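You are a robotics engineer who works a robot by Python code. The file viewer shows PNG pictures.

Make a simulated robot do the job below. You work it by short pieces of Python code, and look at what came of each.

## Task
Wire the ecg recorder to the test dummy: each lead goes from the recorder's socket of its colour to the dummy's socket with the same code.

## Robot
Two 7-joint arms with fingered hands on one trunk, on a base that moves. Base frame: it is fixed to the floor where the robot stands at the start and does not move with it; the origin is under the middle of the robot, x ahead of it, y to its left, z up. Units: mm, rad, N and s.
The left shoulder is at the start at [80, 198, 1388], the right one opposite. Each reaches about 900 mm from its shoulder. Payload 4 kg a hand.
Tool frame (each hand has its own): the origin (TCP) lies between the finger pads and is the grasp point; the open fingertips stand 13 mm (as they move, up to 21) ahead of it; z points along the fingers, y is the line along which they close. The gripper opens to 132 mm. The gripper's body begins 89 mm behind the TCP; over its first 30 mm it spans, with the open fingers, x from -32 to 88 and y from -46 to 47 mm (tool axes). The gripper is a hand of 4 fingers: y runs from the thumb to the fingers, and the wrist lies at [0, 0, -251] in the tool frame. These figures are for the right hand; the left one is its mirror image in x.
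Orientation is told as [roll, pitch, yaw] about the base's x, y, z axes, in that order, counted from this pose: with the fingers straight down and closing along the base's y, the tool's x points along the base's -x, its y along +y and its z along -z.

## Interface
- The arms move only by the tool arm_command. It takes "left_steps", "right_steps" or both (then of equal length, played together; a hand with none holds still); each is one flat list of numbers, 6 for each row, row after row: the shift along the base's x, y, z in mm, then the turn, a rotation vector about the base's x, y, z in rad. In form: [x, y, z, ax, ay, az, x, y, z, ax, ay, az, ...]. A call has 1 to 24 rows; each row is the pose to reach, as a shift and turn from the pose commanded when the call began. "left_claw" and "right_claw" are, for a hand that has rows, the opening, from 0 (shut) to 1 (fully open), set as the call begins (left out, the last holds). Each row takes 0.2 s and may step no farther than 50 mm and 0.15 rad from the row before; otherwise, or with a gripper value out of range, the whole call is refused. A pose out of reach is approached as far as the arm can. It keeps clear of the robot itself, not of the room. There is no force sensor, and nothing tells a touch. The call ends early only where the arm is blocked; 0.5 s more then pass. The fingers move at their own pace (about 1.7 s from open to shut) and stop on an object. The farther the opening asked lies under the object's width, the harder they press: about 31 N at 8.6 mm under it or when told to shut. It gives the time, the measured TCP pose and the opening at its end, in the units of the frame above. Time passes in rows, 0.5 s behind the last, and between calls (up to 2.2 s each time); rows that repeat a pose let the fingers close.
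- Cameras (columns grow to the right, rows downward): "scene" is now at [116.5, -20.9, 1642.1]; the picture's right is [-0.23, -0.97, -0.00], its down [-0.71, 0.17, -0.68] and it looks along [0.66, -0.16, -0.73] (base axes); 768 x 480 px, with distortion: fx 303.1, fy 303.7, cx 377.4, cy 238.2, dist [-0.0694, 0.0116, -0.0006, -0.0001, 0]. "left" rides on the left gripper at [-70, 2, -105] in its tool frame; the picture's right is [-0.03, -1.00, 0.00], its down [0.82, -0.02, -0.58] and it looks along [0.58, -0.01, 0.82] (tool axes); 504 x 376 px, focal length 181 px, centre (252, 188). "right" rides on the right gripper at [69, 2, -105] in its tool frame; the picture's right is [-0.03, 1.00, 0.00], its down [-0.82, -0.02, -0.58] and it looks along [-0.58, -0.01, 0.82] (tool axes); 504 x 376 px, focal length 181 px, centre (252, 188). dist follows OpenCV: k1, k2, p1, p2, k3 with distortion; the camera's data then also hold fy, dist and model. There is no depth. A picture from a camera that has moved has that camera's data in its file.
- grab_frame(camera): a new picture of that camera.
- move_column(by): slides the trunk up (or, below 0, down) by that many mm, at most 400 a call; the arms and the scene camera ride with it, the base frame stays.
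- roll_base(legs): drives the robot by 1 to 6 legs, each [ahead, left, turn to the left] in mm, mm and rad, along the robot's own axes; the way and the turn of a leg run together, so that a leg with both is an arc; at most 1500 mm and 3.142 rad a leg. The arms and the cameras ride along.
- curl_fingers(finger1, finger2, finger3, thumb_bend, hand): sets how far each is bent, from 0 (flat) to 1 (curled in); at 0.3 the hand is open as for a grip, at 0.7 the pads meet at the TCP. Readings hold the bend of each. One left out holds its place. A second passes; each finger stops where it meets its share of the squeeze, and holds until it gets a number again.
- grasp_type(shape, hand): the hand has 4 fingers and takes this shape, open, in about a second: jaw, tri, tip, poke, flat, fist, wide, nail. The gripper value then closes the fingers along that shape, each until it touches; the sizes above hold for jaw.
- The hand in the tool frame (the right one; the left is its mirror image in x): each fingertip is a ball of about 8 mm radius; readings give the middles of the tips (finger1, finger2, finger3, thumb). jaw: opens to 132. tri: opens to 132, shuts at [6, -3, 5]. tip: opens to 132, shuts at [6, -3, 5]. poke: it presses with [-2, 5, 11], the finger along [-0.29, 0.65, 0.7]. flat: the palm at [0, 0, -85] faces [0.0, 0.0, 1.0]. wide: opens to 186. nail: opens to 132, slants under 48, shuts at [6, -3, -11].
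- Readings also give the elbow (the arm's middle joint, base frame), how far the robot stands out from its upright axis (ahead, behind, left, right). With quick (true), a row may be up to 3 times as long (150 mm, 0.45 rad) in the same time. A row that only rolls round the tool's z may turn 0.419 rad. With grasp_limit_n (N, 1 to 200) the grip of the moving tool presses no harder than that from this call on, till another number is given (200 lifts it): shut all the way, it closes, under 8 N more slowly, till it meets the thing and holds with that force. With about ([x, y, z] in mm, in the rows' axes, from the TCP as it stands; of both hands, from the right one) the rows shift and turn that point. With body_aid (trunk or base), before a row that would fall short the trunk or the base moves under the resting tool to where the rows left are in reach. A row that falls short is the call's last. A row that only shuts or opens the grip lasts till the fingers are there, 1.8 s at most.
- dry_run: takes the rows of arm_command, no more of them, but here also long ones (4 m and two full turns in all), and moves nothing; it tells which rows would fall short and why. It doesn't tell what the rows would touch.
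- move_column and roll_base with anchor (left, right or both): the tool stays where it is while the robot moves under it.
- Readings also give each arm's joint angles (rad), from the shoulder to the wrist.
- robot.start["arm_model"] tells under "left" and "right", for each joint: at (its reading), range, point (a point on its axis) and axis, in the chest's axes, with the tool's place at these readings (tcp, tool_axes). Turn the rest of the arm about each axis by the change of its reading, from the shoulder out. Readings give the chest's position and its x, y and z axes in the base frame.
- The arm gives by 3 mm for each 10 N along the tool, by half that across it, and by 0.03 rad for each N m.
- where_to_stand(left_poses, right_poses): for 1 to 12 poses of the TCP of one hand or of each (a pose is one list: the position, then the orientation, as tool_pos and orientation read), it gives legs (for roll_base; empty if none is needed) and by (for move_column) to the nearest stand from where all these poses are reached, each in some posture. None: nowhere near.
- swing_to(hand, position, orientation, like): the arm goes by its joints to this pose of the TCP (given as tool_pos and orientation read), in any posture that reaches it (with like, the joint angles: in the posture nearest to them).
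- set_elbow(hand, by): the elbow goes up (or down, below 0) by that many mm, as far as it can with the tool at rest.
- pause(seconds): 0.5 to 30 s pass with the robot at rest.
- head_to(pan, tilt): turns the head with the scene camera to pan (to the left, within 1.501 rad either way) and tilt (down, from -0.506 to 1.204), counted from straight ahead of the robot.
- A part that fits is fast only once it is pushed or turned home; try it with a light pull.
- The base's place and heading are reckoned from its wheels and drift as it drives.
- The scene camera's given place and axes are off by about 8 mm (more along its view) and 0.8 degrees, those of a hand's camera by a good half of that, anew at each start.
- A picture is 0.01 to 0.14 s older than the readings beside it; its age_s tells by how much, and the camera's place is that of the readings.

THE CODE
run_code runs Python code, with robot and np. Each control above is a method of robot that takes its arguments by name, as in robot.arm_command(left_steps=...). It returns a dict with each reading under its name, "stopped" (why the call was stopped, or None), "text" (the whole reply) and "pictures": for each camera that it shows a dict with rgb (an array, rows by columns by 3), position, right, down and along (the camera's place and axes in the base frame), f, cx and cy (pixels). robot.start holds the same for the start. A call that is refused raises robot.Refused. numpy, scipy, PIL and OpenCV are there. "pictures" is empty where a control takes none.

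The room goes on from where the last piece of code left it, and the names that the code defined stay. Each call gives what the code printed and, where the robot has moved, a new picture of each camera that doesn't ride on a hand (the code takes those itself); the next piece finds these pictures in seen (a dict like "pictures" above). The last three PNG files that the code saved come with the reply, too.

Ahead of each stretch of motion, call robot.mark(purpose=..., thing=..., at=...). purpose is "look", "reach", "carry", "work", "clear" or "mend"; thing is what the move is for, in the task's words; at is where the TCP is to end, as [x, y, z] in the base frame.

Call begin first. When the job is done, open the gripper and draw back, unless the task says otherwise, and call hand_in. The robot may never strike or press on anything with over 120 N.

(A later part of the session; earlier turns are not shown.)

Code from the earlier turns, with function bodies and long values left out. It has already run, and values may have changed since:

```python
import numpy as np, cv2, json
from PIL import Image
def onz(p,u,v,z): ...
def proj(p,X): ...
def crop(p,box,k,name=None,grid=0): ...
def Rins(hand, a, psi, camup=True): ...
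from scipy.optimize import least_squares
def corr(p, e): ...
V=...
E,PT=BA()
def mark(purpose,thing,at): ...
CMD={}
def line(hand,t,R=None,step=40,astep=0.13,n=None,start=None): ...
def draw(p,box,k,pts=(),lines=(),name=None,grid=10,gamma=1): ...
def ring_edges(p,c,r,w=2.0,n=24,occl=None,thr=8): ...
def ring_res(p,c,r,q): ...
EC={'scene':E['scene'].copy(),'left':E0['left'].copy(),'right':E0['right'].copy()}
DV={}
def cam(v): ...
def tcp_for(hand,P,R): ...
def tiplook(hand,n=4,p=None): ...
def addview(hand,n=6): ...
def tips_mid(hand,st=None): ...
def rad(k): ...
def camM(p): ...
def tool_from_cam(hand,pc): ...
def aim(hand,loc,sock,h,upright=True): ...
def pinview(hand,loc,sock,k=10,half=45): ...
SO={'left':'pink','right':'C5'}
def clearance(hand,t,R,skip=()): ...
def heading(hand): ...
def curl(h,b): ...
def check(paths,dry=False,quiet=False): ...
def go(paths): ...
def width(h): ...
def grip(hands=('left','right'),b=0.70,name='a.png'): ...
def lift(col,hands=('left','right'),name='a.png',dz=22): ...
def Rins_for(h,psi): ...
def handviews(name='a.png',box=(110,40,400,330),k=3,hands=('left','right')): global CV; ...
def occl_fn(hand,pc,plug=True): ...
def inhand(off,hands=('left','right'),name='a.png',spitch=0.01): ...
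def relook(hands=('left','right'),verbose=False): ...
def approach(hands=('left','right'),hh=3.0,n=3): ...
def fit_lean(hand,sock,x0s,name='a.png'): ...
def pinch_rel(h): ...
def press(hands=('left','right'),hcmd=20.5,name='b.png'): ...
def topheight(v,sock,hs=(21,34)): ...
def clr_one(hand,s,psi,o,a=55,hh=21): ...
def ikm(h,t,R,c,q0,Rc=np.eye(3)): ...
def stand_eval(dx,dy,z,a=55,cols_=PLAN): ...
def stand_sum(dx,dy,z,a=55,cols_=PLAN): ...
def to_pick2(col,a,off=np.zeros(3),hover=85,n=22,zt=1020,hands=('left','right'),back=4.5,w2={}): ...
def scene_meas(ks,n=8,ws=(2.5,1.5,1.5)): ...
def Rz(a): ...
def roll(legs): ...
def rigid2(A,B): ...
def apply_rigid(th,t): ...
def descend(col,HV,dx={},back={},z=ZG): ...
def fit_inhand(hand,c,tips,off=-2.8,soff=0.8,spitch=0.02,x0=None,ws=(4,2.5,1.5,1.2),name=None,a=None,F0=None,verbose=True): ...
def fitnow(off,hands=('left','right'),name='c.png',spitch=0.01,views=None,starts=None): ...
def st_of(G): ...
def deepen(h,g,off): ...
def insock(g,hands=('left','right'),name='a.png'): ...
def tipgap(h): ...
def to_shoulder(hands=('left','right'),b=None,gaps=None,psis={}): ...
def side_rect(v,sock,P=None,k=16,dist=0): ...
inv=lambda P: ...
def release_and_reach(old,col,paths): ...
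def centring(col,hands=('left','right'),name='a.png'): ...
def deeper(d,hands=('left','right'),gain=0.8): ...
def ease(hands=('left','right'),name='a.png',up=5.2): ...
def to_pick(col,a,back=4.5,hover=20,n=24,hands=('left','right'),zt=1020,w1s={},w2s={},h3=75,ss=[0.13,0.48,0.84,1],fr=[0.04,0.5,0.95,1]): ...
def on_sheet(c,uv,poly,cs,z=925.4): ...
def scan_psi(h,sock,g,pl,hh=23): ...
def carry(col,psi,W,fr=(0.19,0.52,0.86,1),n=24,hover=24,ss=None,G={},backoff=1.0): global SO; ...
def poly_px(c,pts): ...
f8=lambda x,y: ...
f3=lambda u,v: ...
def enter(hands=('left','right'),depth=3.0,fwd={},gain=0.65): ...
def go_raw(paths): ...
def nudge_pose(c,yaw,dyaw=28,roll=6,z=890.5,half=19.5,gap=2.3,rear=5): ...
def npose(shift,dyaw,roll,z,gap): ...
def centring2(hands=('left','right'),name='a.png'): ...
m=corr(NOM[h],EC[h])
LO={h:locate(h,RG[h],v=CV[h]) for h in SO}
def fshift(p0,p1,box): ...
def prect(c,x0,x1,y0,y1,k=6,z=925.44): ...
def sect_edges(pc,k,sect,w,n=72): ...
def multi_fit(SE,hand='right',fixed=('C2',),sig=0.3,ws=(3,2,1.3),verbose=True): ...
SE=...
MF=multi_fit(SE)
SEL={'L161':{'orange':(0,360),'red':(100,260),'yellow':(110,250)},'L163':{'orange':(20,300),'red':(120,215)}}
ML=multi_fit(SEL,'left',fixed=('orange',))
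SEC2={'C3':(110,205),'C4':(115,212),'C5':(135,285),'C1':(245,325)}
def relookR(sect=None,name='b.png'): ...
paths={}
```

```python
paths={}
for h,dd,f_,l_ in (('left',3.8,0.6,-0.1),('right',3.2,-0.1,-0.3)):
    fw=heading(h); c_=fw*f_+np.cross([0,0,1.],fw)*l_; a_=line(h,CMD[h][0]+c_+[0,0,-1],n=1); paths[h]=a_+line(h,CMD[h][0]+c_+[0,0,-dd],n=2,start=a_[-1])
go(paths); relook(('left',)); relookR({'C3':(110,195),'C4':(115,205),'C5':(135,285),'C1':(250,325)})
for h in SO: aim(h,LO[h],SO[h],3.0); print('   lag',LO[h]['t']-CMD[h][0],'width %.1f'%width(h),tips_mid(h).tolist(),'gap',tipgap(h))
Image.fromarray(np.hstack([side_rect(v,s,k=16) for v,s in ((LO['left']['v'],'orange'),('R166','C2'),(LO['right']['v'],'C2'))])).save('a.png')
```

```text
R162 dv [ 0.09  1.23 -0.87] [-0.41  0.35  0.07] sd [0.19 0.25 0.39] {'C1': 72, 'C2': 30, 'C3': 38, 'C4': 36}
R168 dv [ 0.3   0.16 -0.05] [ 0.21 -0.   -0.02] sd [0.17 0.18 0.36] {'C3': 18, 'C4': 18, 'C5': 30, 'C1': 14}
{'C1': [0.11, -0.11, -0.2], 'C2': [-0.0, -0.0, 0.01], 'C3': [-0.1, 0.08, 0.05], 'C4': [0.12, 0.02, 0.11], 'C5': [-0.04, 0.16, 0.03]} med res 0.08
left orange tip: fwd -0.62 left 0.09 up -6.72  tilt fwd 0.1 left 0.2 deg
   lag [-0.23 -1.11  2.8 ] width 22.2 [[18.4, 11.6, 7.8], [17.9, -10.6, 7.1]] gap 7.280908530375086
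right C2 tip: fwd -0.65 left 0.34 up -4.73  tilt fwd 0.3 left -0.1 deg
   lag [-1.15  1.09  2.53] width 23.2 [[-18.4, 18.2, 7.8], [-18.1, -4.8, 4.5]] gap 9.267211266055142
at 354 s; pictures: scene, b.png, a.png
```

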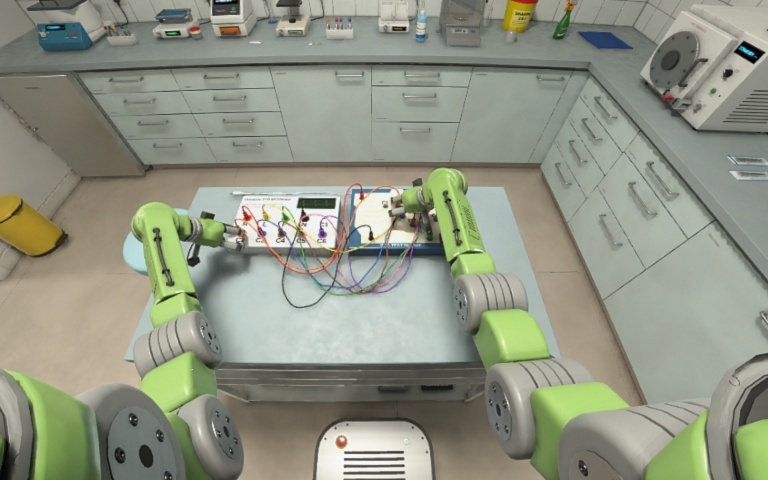

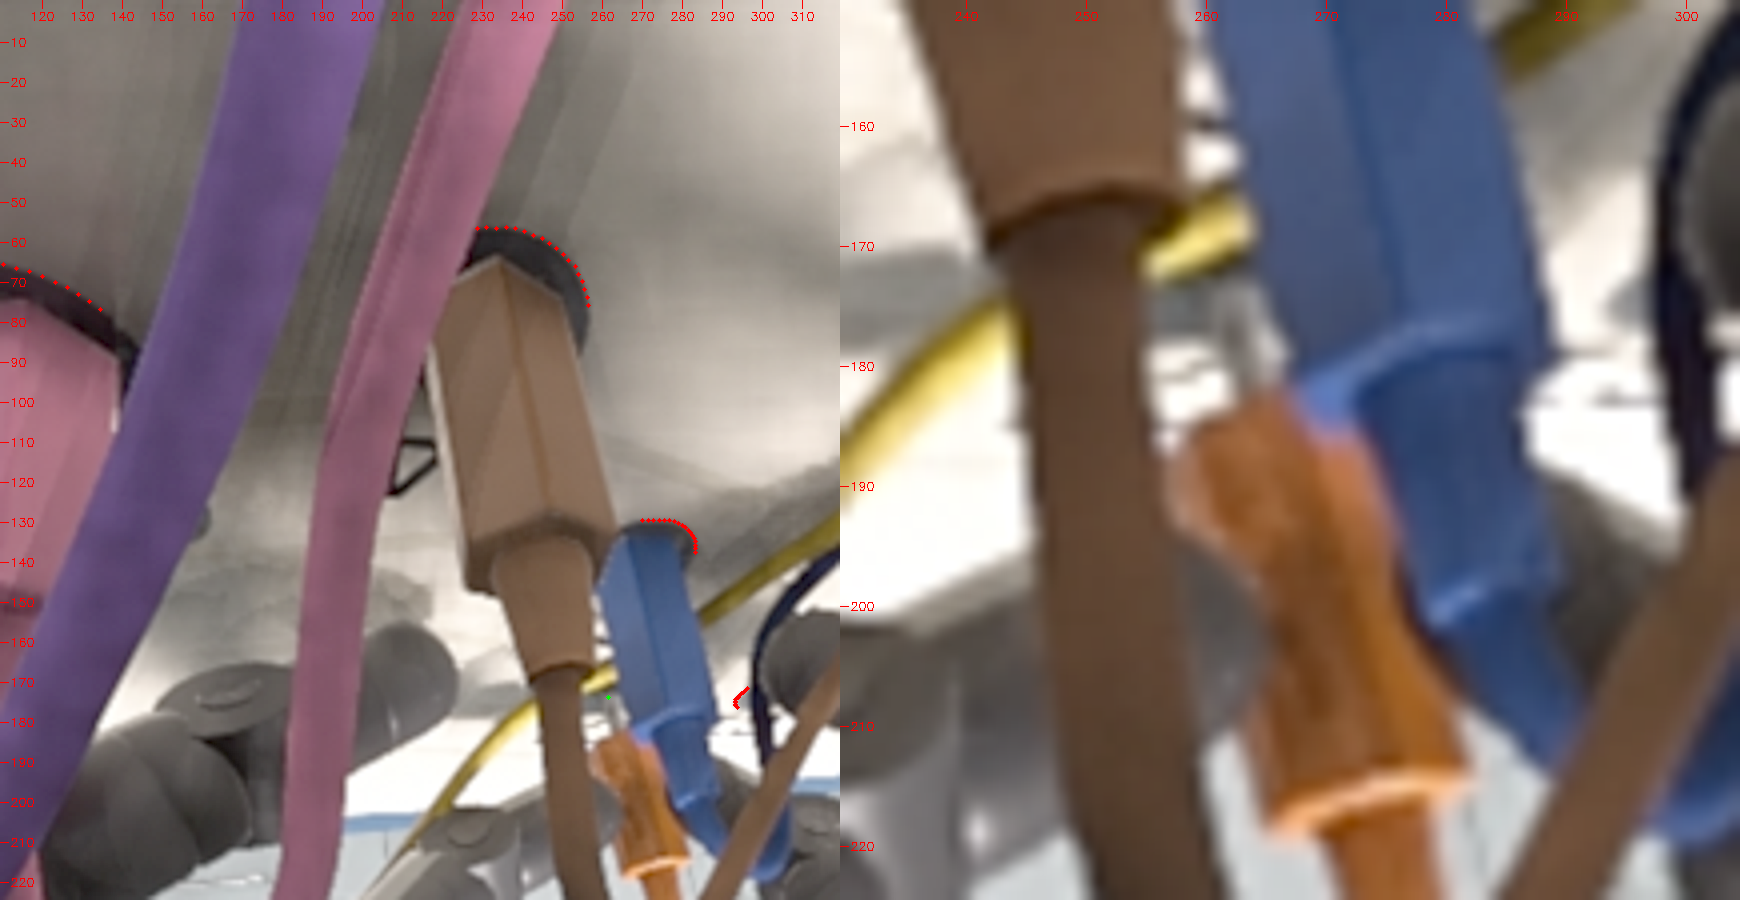

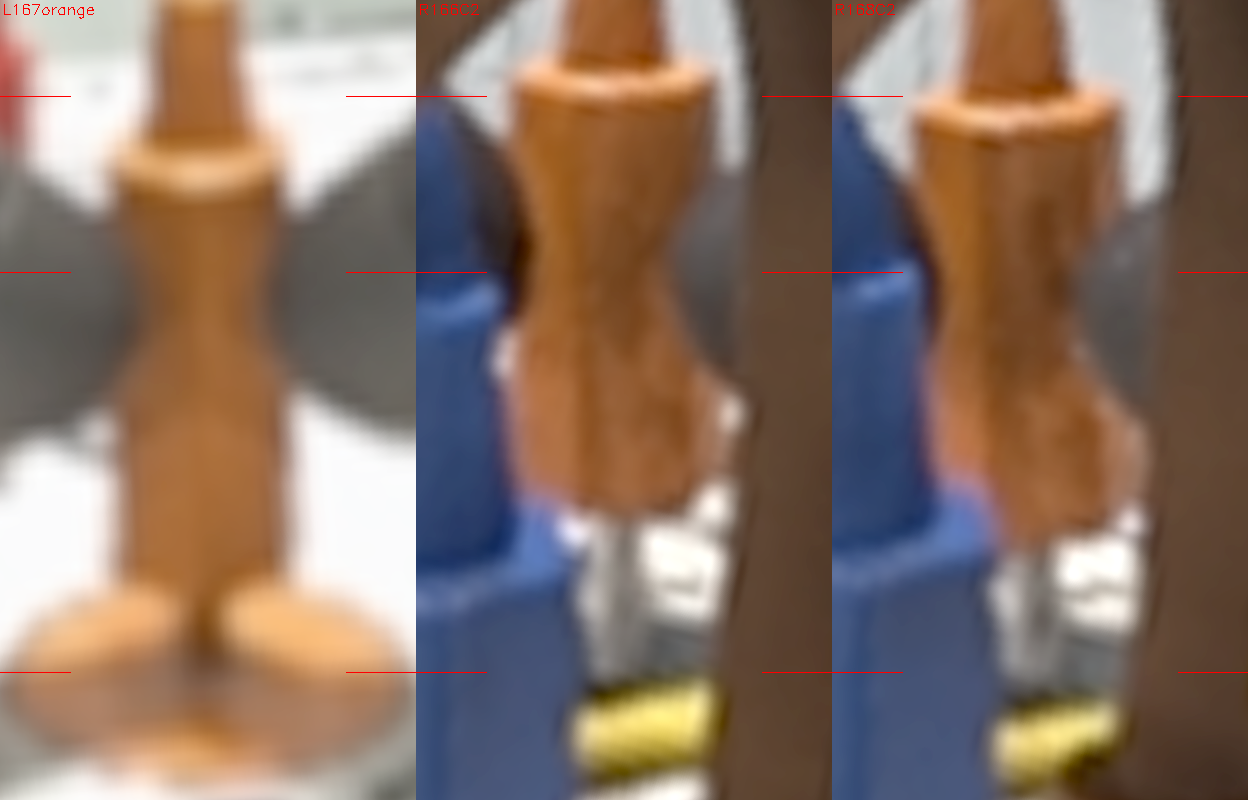

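```python
h='right'; fw=heading(h); lf=np.cross([0,0,1.],fw)
a_=line(h,CMD[h][0]-1.2*lf+0.3*fw+[0,0,-0.3],n=1); go({h:a_+line(h,CMD[h][0]-1.4*lf+0.3*fw+[0,0,-1.8],n=1,start=a_[-1])})
relookR({'C3':(110,195),'C4':(115,205),'C5':(135,285),'C1':(250,325)})
aim(h,LO[h],SO[h],3.0); print('   lag',LO[h]['t']-CMD[h][0],'width %.1f'%width(h),tips_mid(h).tolist(),'gap',tipgap(h),clearance(h,LO[h]['t'],LO[h]['R']))
Image.fromarray(np.hstack([side_rect(v,s,k=16) for v,s in (('R166','C2'),('R168','C2'),(LO['right']['v'],'C2'))])).save('a.png')
for ps in (10,14,18,22,26):
    R=Rins('right',np.radians(57),np.radians(ps)); s=''
    for hh in (41,29):
        t=tcp_for('right',PT['s_C2']+[0,0,hh],R); c=clearance('right',t,R); s+=' h%d pl %.1f'%(hh,c['plugs'])
    o=t+R@m['position']; d=PT['s_C2']-o; dist=np.linalg.norm(d[:2]); u=d[:2]/dist; n2=np.array([-u[1],u[0]])
    for k in('C3','C4'): r3=(PT['s_'+k]-o)[:2]; s+=' | %s at %.1f +-%.1f'%(k,(r3@n2)/(r3@u)*dist,5.8/(r3@u)*dist)
    print(ps,s)
```

```text
R162 dv [-0.01  1.23 -0.75] [-0.23  1.24 -0.05] sd [0.3  0.23 0.41] {'C1': 72, 'C2': 30, 'C3': 38, 'C4': 36}
R169 dv [-0.14 -0.21 -0.54] [ 0.04 -0.46  0.19] sd [0.2  0.18 0.38] {'C3': 17, 'C4': 18, 'C5': 30, 'C1': 12}
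{'C1': [0.04, -0.08, -0.24], 'C2': [-0.0, -0.0, -0.01], 'C3': [-0.07, 0.06, 0.03], 'C4': [0.19, 0.02, 0.1], 'C5': [0.04, 0.11, 0.04]} med res 0.09
right C2 tip: fwd 0.45 left -0.92 up -4.91  tilt fwd 0.3 left -0.1 deg
   lag [-0.59  1.69  4.16] width 24.1 [[-18.4, 18.2, 7.8], [-17.7, -5.4, 3.1]] gap 9.087594977336607 {'table': np.float64(49.77728930969556), 'box': np.float64(4.677289309695539), 'plugs': np.float64(5.018392377194225)}
10  h41 pl 12.0 h29 pl 9.5 | C3 at -4.4 +-8.9 | C4 at -65.7 +-16.4
14  h41 pl 14.7 h29 pl 12.5 | C3 at 0.3 +-8.9 | C4 at -51.2 +-16.9
18  h41 pl 14.0 h29 pl 11.9 | C3 at 4.9 +-8.9 | C4 at -35.1 +-17.3
22  h41 pl 11.3 h29 pl 8.8 | C3 at 9.5 +-8.8 | C4 at -17.9 +-17.6
26  h41 pl 8.7 h29 pl 5.8 | C3 at 14.0 +-8.8 | C4 at -0.1 +-17.7
at 355 s; pictures: scene, b.png, a.png
```

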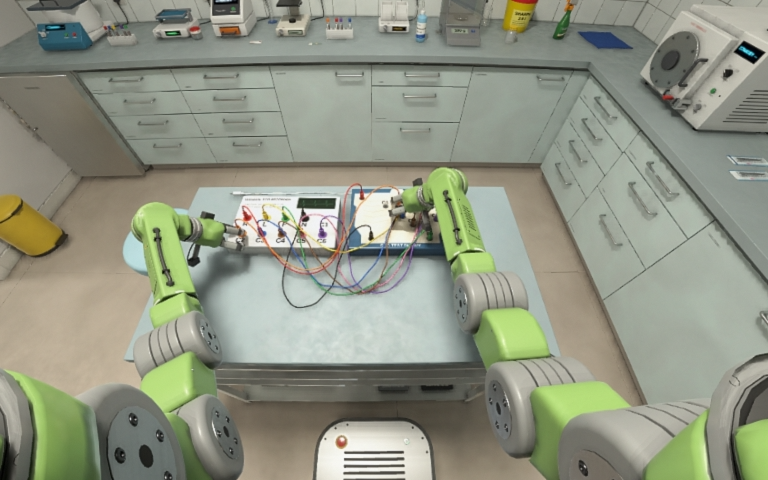

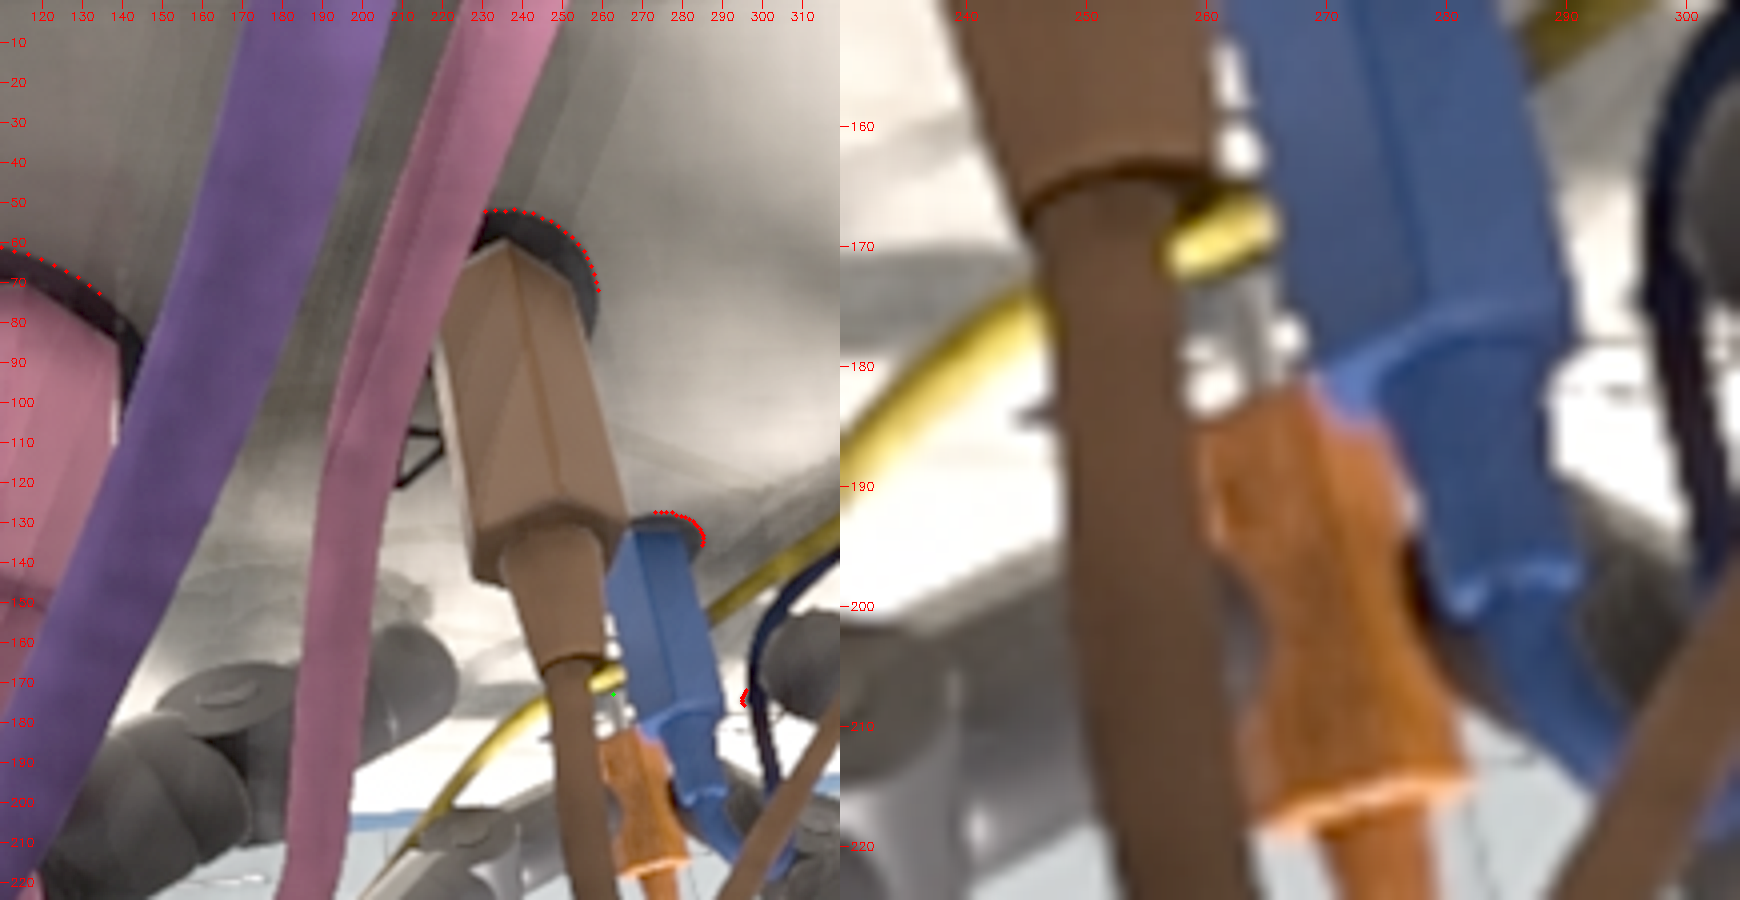

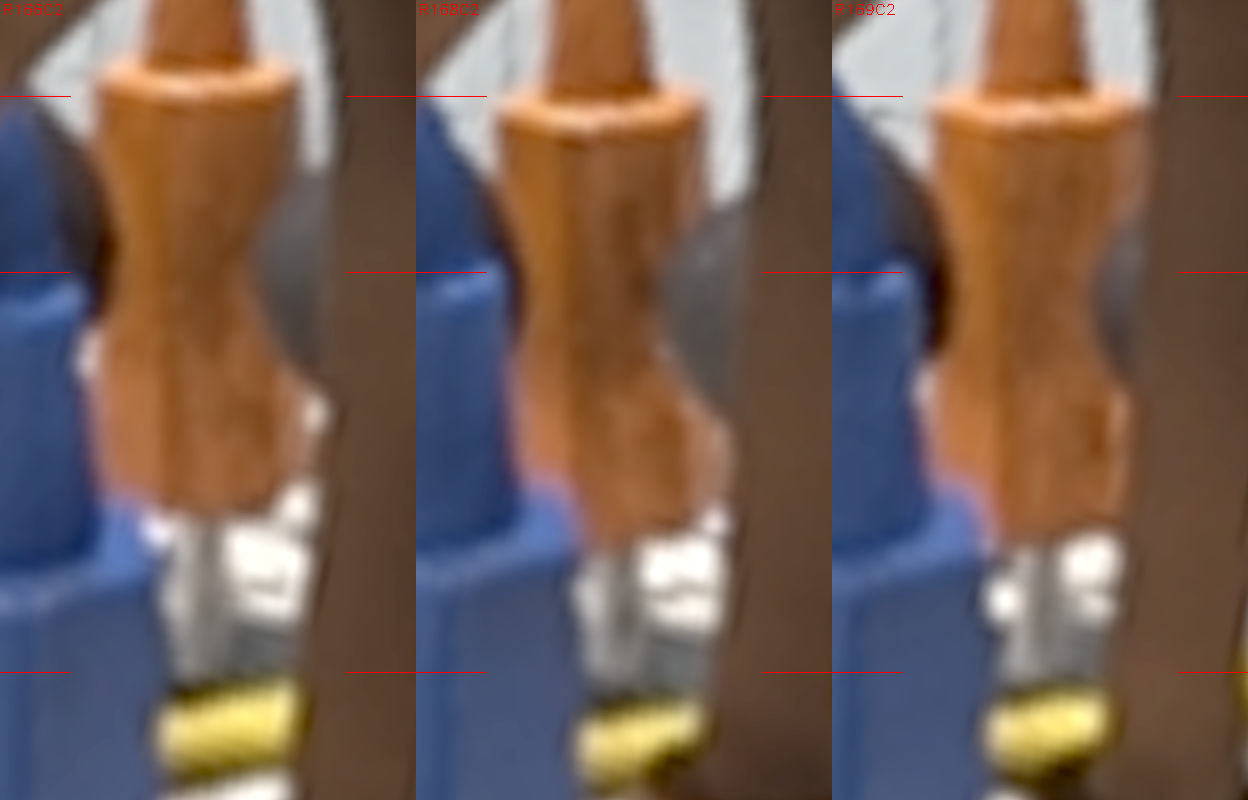

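```python
_relook=relook
def relook(hands=('left','right'),verbose=False):
    for h in hands:
        if h=='right' and SO['right']=='C2': relookR(SEC2,name='c.png')
        else: _relook((h,),verbose)
SEC2={'C3':(110,205),'C4':(115,205),'C5':(135,285),'C1':(240,330)}
to_shoulder(b=33,gaps={'left':7.2,'right':9.0},psis={'left':-22,'right':20})
Image.fromarray(np.hstack([side_rect(LO[h]['v'],SO[h],k=16) for h in SO])).save('b.png')
```

```text
R162 dv [ 0.14  1.19 -0.71] [-0.29  0.26  0.01] sd [0.19 0.24 0.42] {'C1': 72, 'C2': 30, 'C3': 38, 'C4': 36}
R171 dv [ 0.02  0.15 -1.75] [-0.12 -0.09  0.14] sd [0.18 0.21 0.39] {'C3': 18, 'C4': 17, 'C5': 11, 'C1': 18}
{'C1': [0.05, -0.15, -0.22], 'C2': [-0.0, -0.0, -0.01], 'C3': [-0.06, 0.13, 0.06], 'C4': [0.18, 0.1, 0.11], 'C5': [0.09, -0.02, 0.01]} med res 0.08
left pinch [ 2.32 -0.17 40.19]
right pinch [-0.36 -0.56 41.41]
left orange gap 6.85 pitch,yaw,roll [-0.    0.77  2.12] side -0.29 | pinch fwd 2.5 left 0.0 up 40.8 width 34.9
right C2 gap 10.86 pitch,yaw,roll [ 0.09 -3.06 10.83] side 0.35 | pinch fwd -0.7 left -0.3 up 42.2 width 35.2
at 358 s; pictures: scene, c.png, a.png, b.png
```

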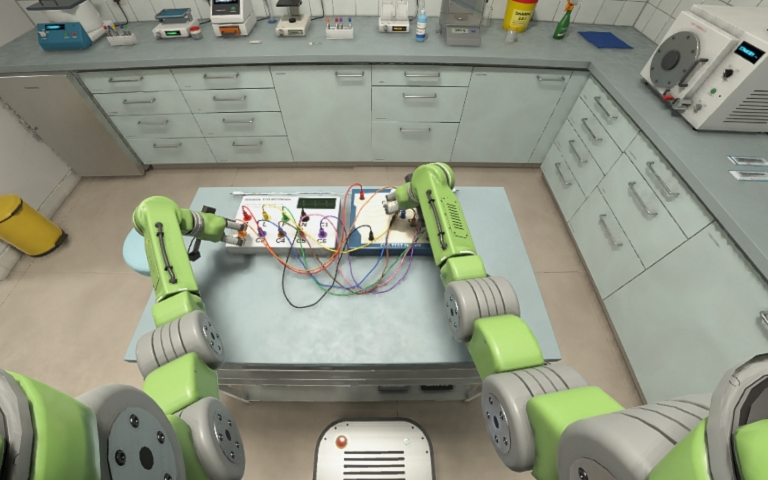

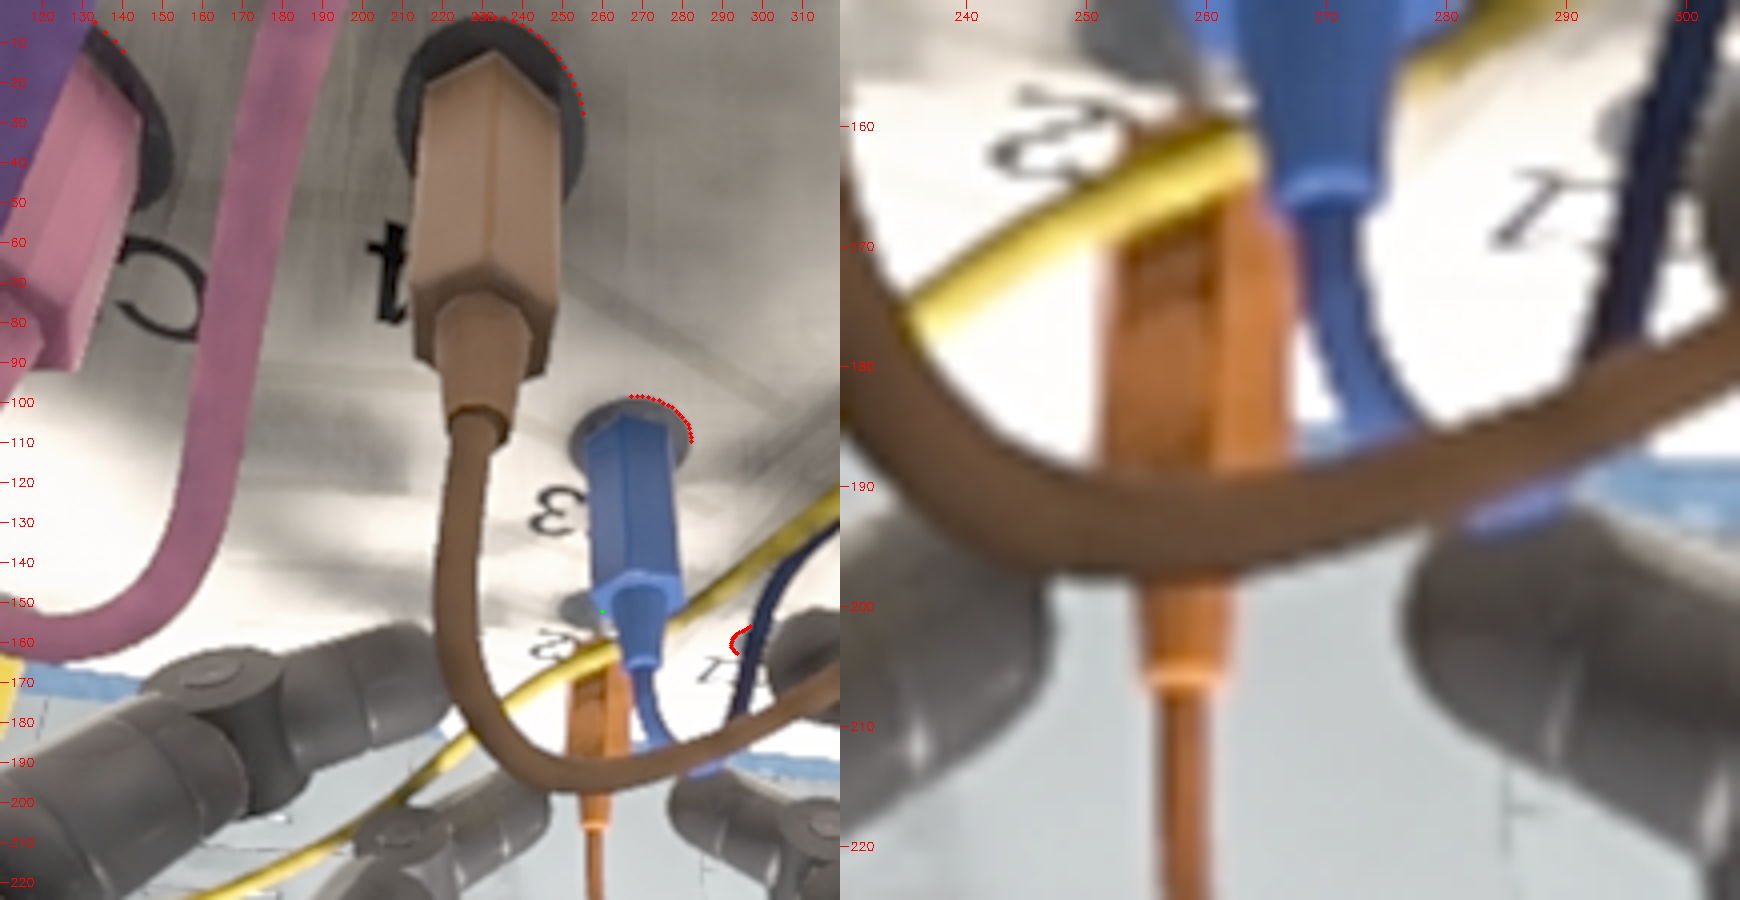

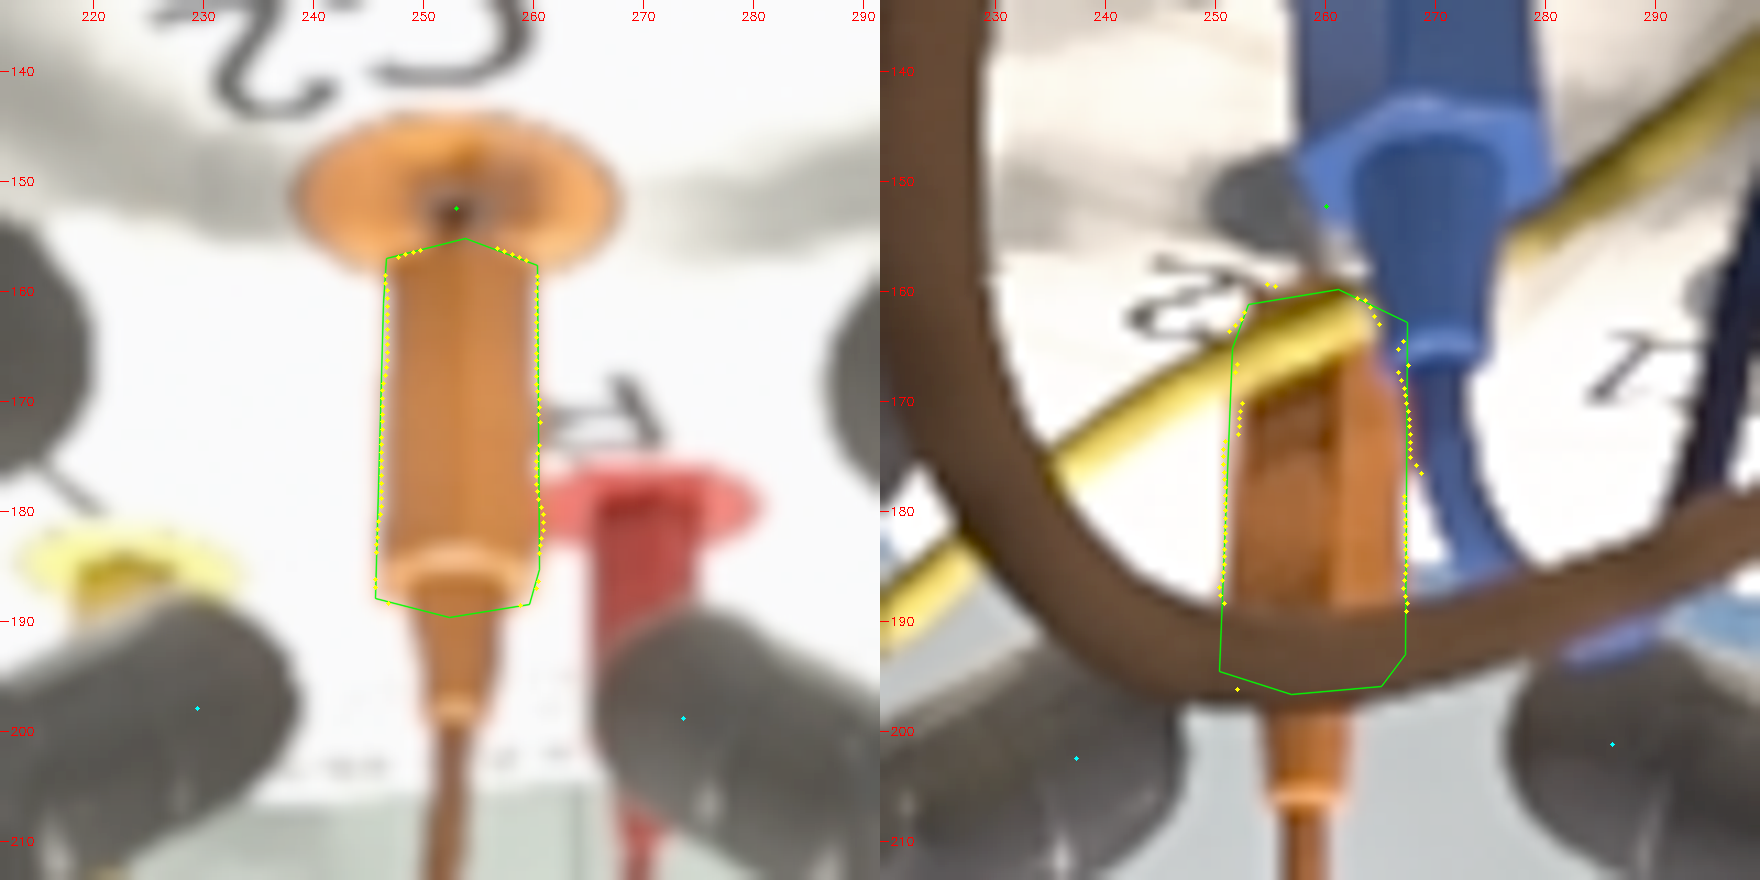

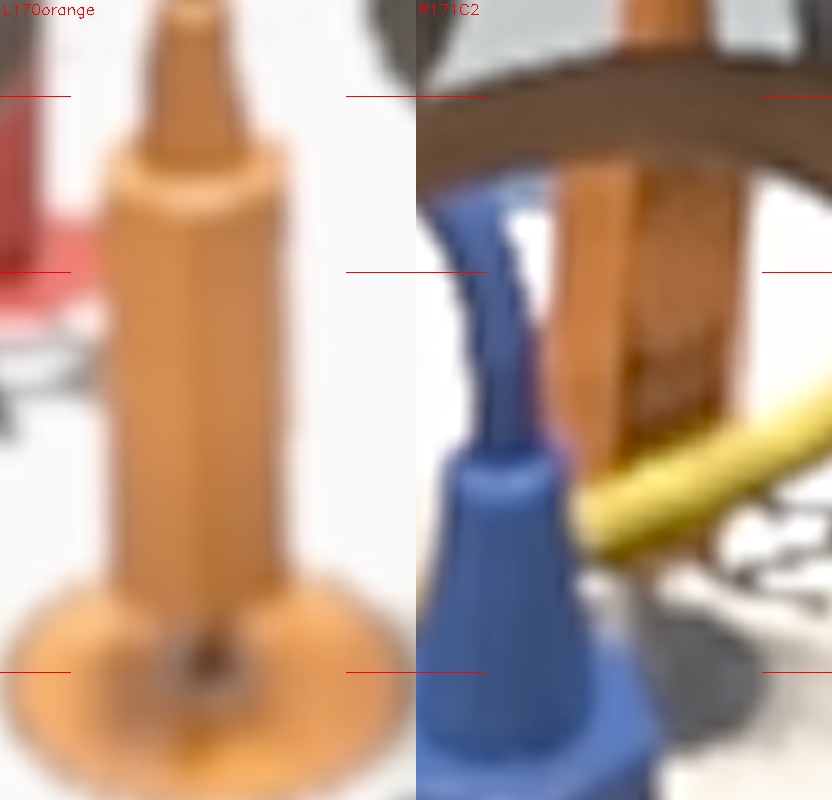

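```python
hands=('left','right')
cor={'left':-pinch_rel('left')[0]*[1,1,0]*0.8,'right':-pinch_rel('right')[0]*[1,1,0]*0.7}; up={h:pinch_rel(h)[0][2] for h in hands}
go({h:line(h,CMD[h][0]+cor[h]+([0,0,0.8] if h=='right' else 0),n=1) for h in hands}); up['right']+=0.8
for h in hands: curl(h,0.70)
print([round(width(h),1) for h in hands],tips_mid('right').tolist())
Image.fromarray(np.hstack([crop(tiplook(h),(225,150,300,225),11,None,10) for h in hands])).save('a.png')
paths={}
for h in hands:
    t=CMD[h][0]; a_=line(h,t+[0,0,-3],n=1); paths[h]=a_+line(h,t+[0,0,(20.5 if h=='left' else 29)-up[h]],n=6,start=a_[-1])
mark('work','plugs of the orange lead',paths['left'][-1][0]); go(paths); relook(hands)
for h in hands: print(h,'pinch',pinch_rel(h)[1],'lag %.1f'%(LO[h]['t']-CMD[h][0])[2],width(h))
Image.fromarray(np.hstack([side_rect(LO[h]['v'],SO[h],k=16) for h in SO])).save('b.png')
```

```text
[18.2, 18.6] [[-19.0, 8.0, 5.8], [-18.5, -10.6, 6.4]]
R162 dv [ 0.13  1.18 -0.8 ] [-0.5   0.22  0.09] sd [0.18 0.27 0.43] {'C1': 72, 'C2': 30, 'C3': 38, 'C4': 36}
R173 dv [ 0.12  0.39 -1.27] [0.04 0.03 0.07] sd [0.17 0.2  0.39] {'C3': 19, 'C4': 19, 'C5': 15, 'C1': 13}
{'C1': [0.09, -0.14, -0.2], 'C2': [-0.0, -0.0, 0.0], 'C3': [-0.12, 0.1, 0.06], 'C4': [0.13, 0.07, 0.12], 'C5': [0.12, 0.07, 0.04]} med res 0.08
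left pinch [ 1.42  1.02 30.43] lag 11.0 18.34420889545254
right pinch [ 0.44 -0.97 35.06] lag 6.6 19.322008177205596
at 363 s; pictures: scene, a.png, c.png, b.png
```

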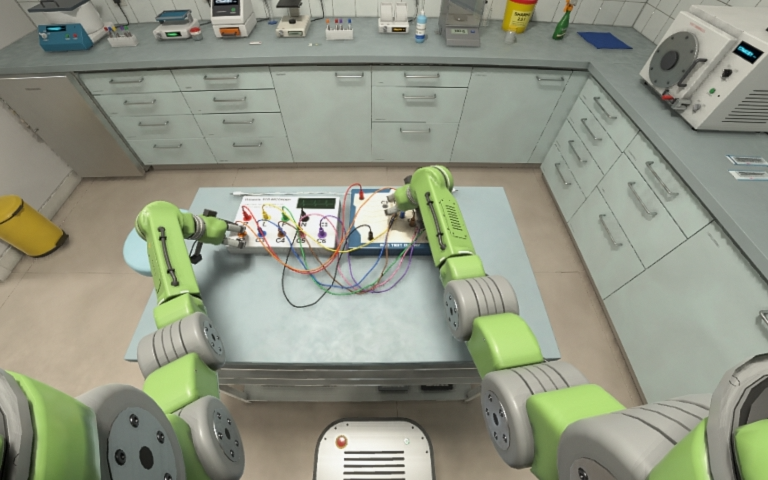

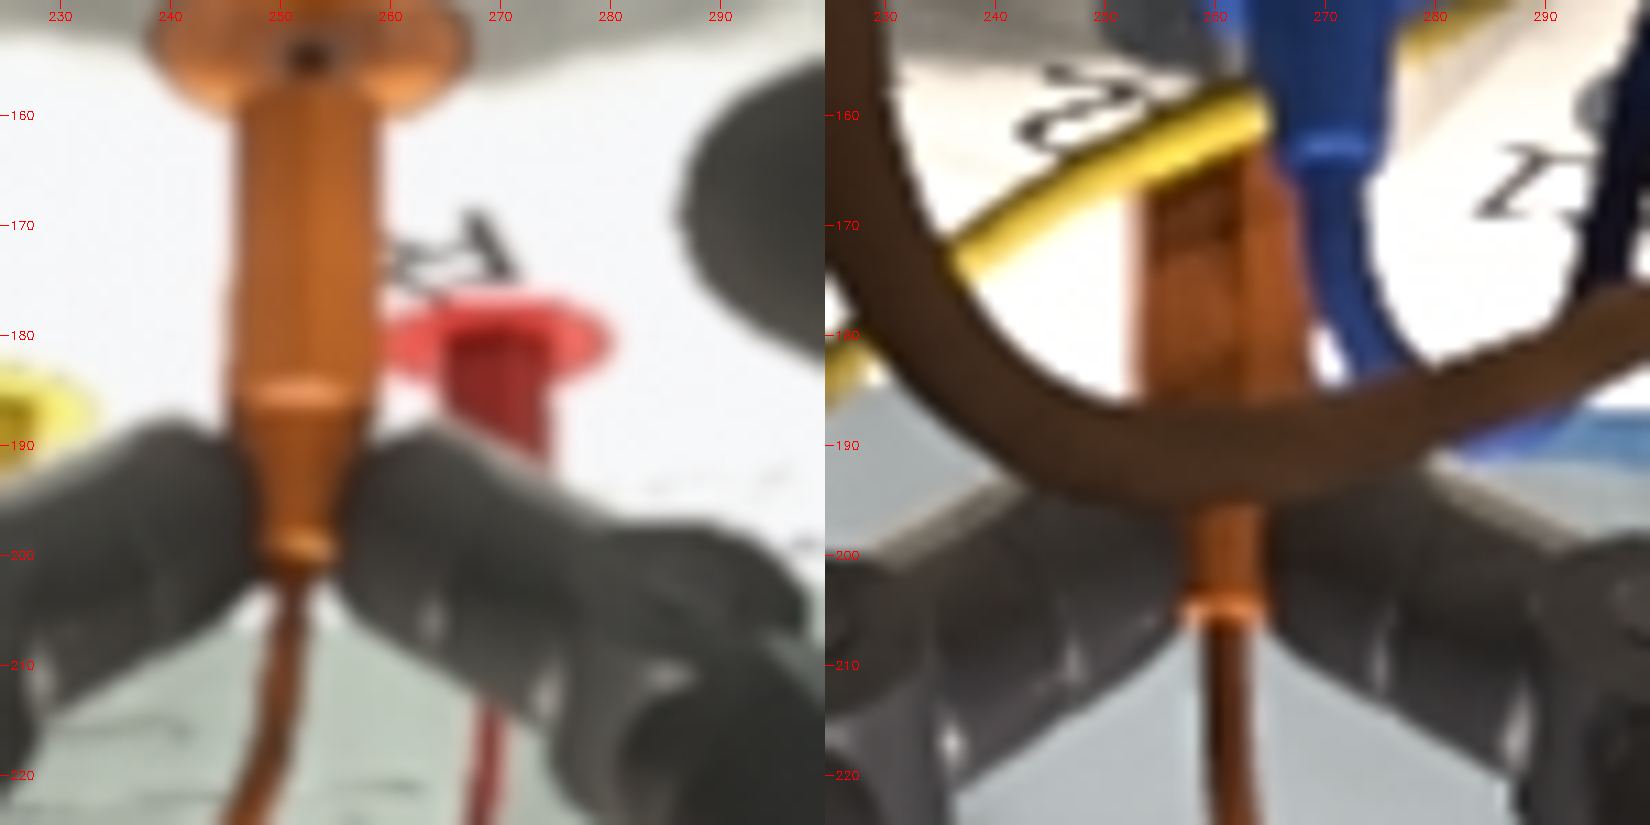

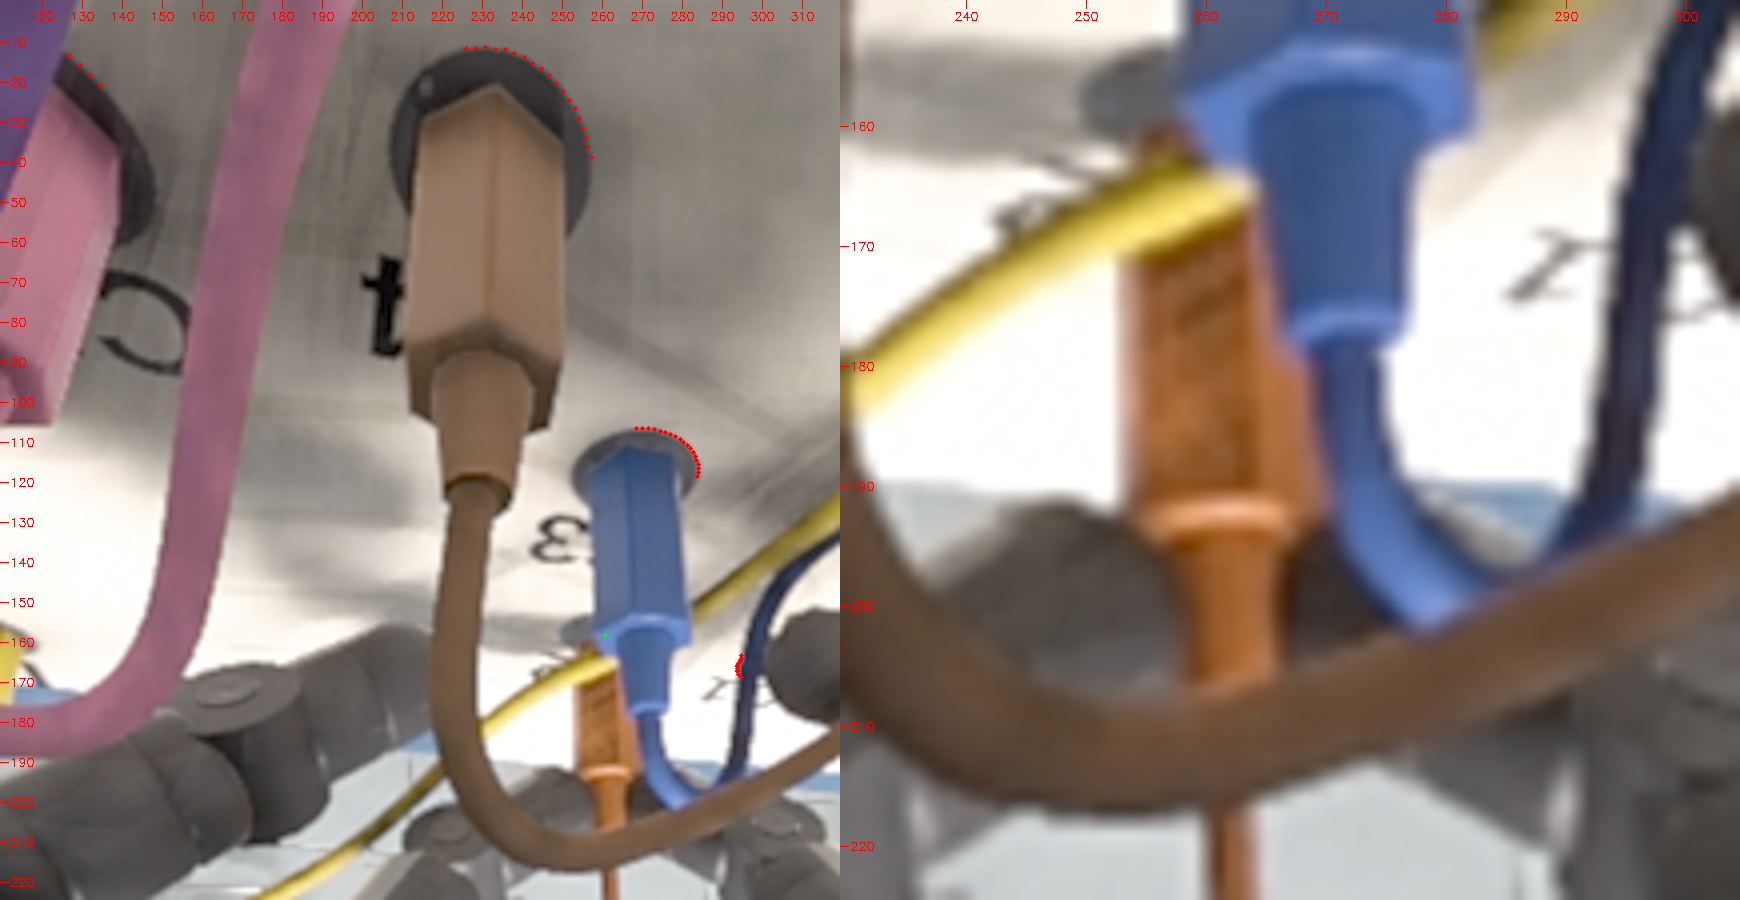

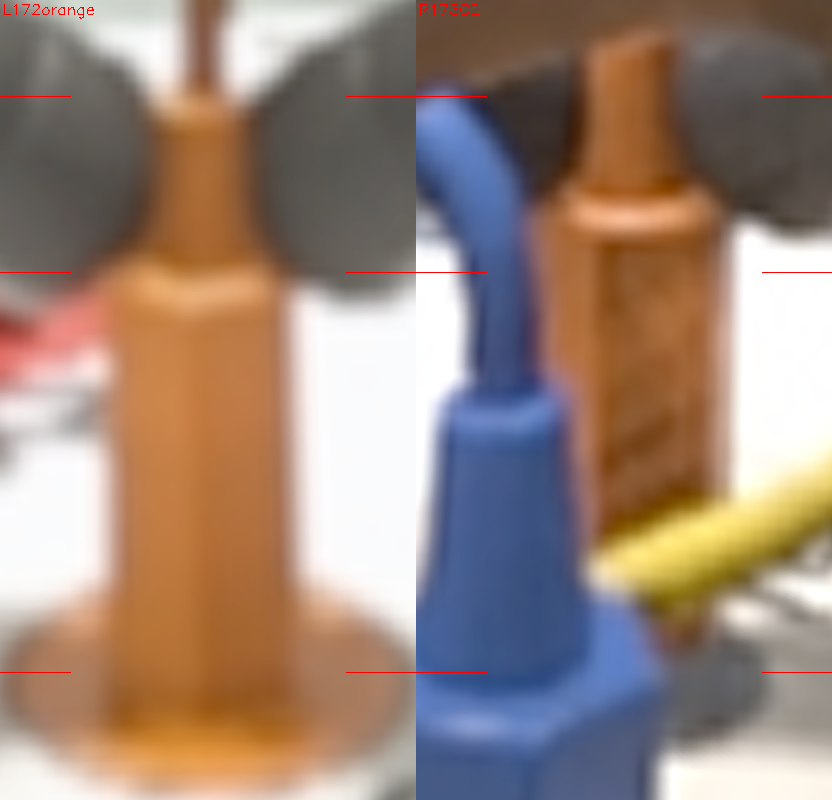

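```python
h='right'; go({h:line(h,CMD[h][0]+0.5*np.cross([0,0,1.],heading(h))+[0,0,-9.0],n=4)}); relook((h,))
print(h,'pinch',pinch_rel(h)[1],'lag %.1f'%(LO[h]['t']-CMD[h][0])[2],width(h))
ease()
```

```text
R162 dv [ 0.19  1.03 -0.23] [-0.47  0.02  0.04] sd [0.21 0.28 0.5 ] {'C1': 72, 'C2': 30, 'C3': 38, 'C4': 24}
R174 dv [-0.12  1.   -0.8 ] [-0.27  8.99  0.09] sd [0.29 0.25 0.53] {'C3': 20, 'C4': 15, 'C5': 5, 'C1': 7}
{'C1': [0.06, -0.33, -0.21], 'C2': [-0.01, 0.0, -0.02], 'C3': [0.06, 0.27, 0.11], 'C4': [0.32, 0.2, 0.05], 'C5': [0.04, -0.24, 0.01]} med res 0.09
right pinch [ 1.36 -0.13 29.43] lag 9.8 19.326148090087685
pressed [25.6, 25.9]
R162 dv [ 0.08  1.11 -0.29] [-0.19  0.63 -0.1 ] sd [0.24 0.23 0.42] {'C1': 72, 'C2': 30, 'C3': 38, 'C4': 32}
R176 dv [ 0.71  1.41 -0.29] [-0.31 -0.24  0.31] sd [0.2  0.22 0.39] {'C3': 18, 'C4': 14, 'C5': 9, 'C1': 14}
{'C1': [0.01, -0.25, -0.27], 'C2': [-0.0, -0.0, -0.02], 'C3': [0.04, 0.11, 0.02], 'C4': [0.38, 0.17, 0.08], 'C5': [-0.01, -0.13, 0.03]} med res 0.08
pulled [24.8, 25.7] [array([ 0.87, -0.25, 34.93]), array([ 1.01, -0.12, 33.49])]
at 366 s; pictures: scene, c.png, a.png
```

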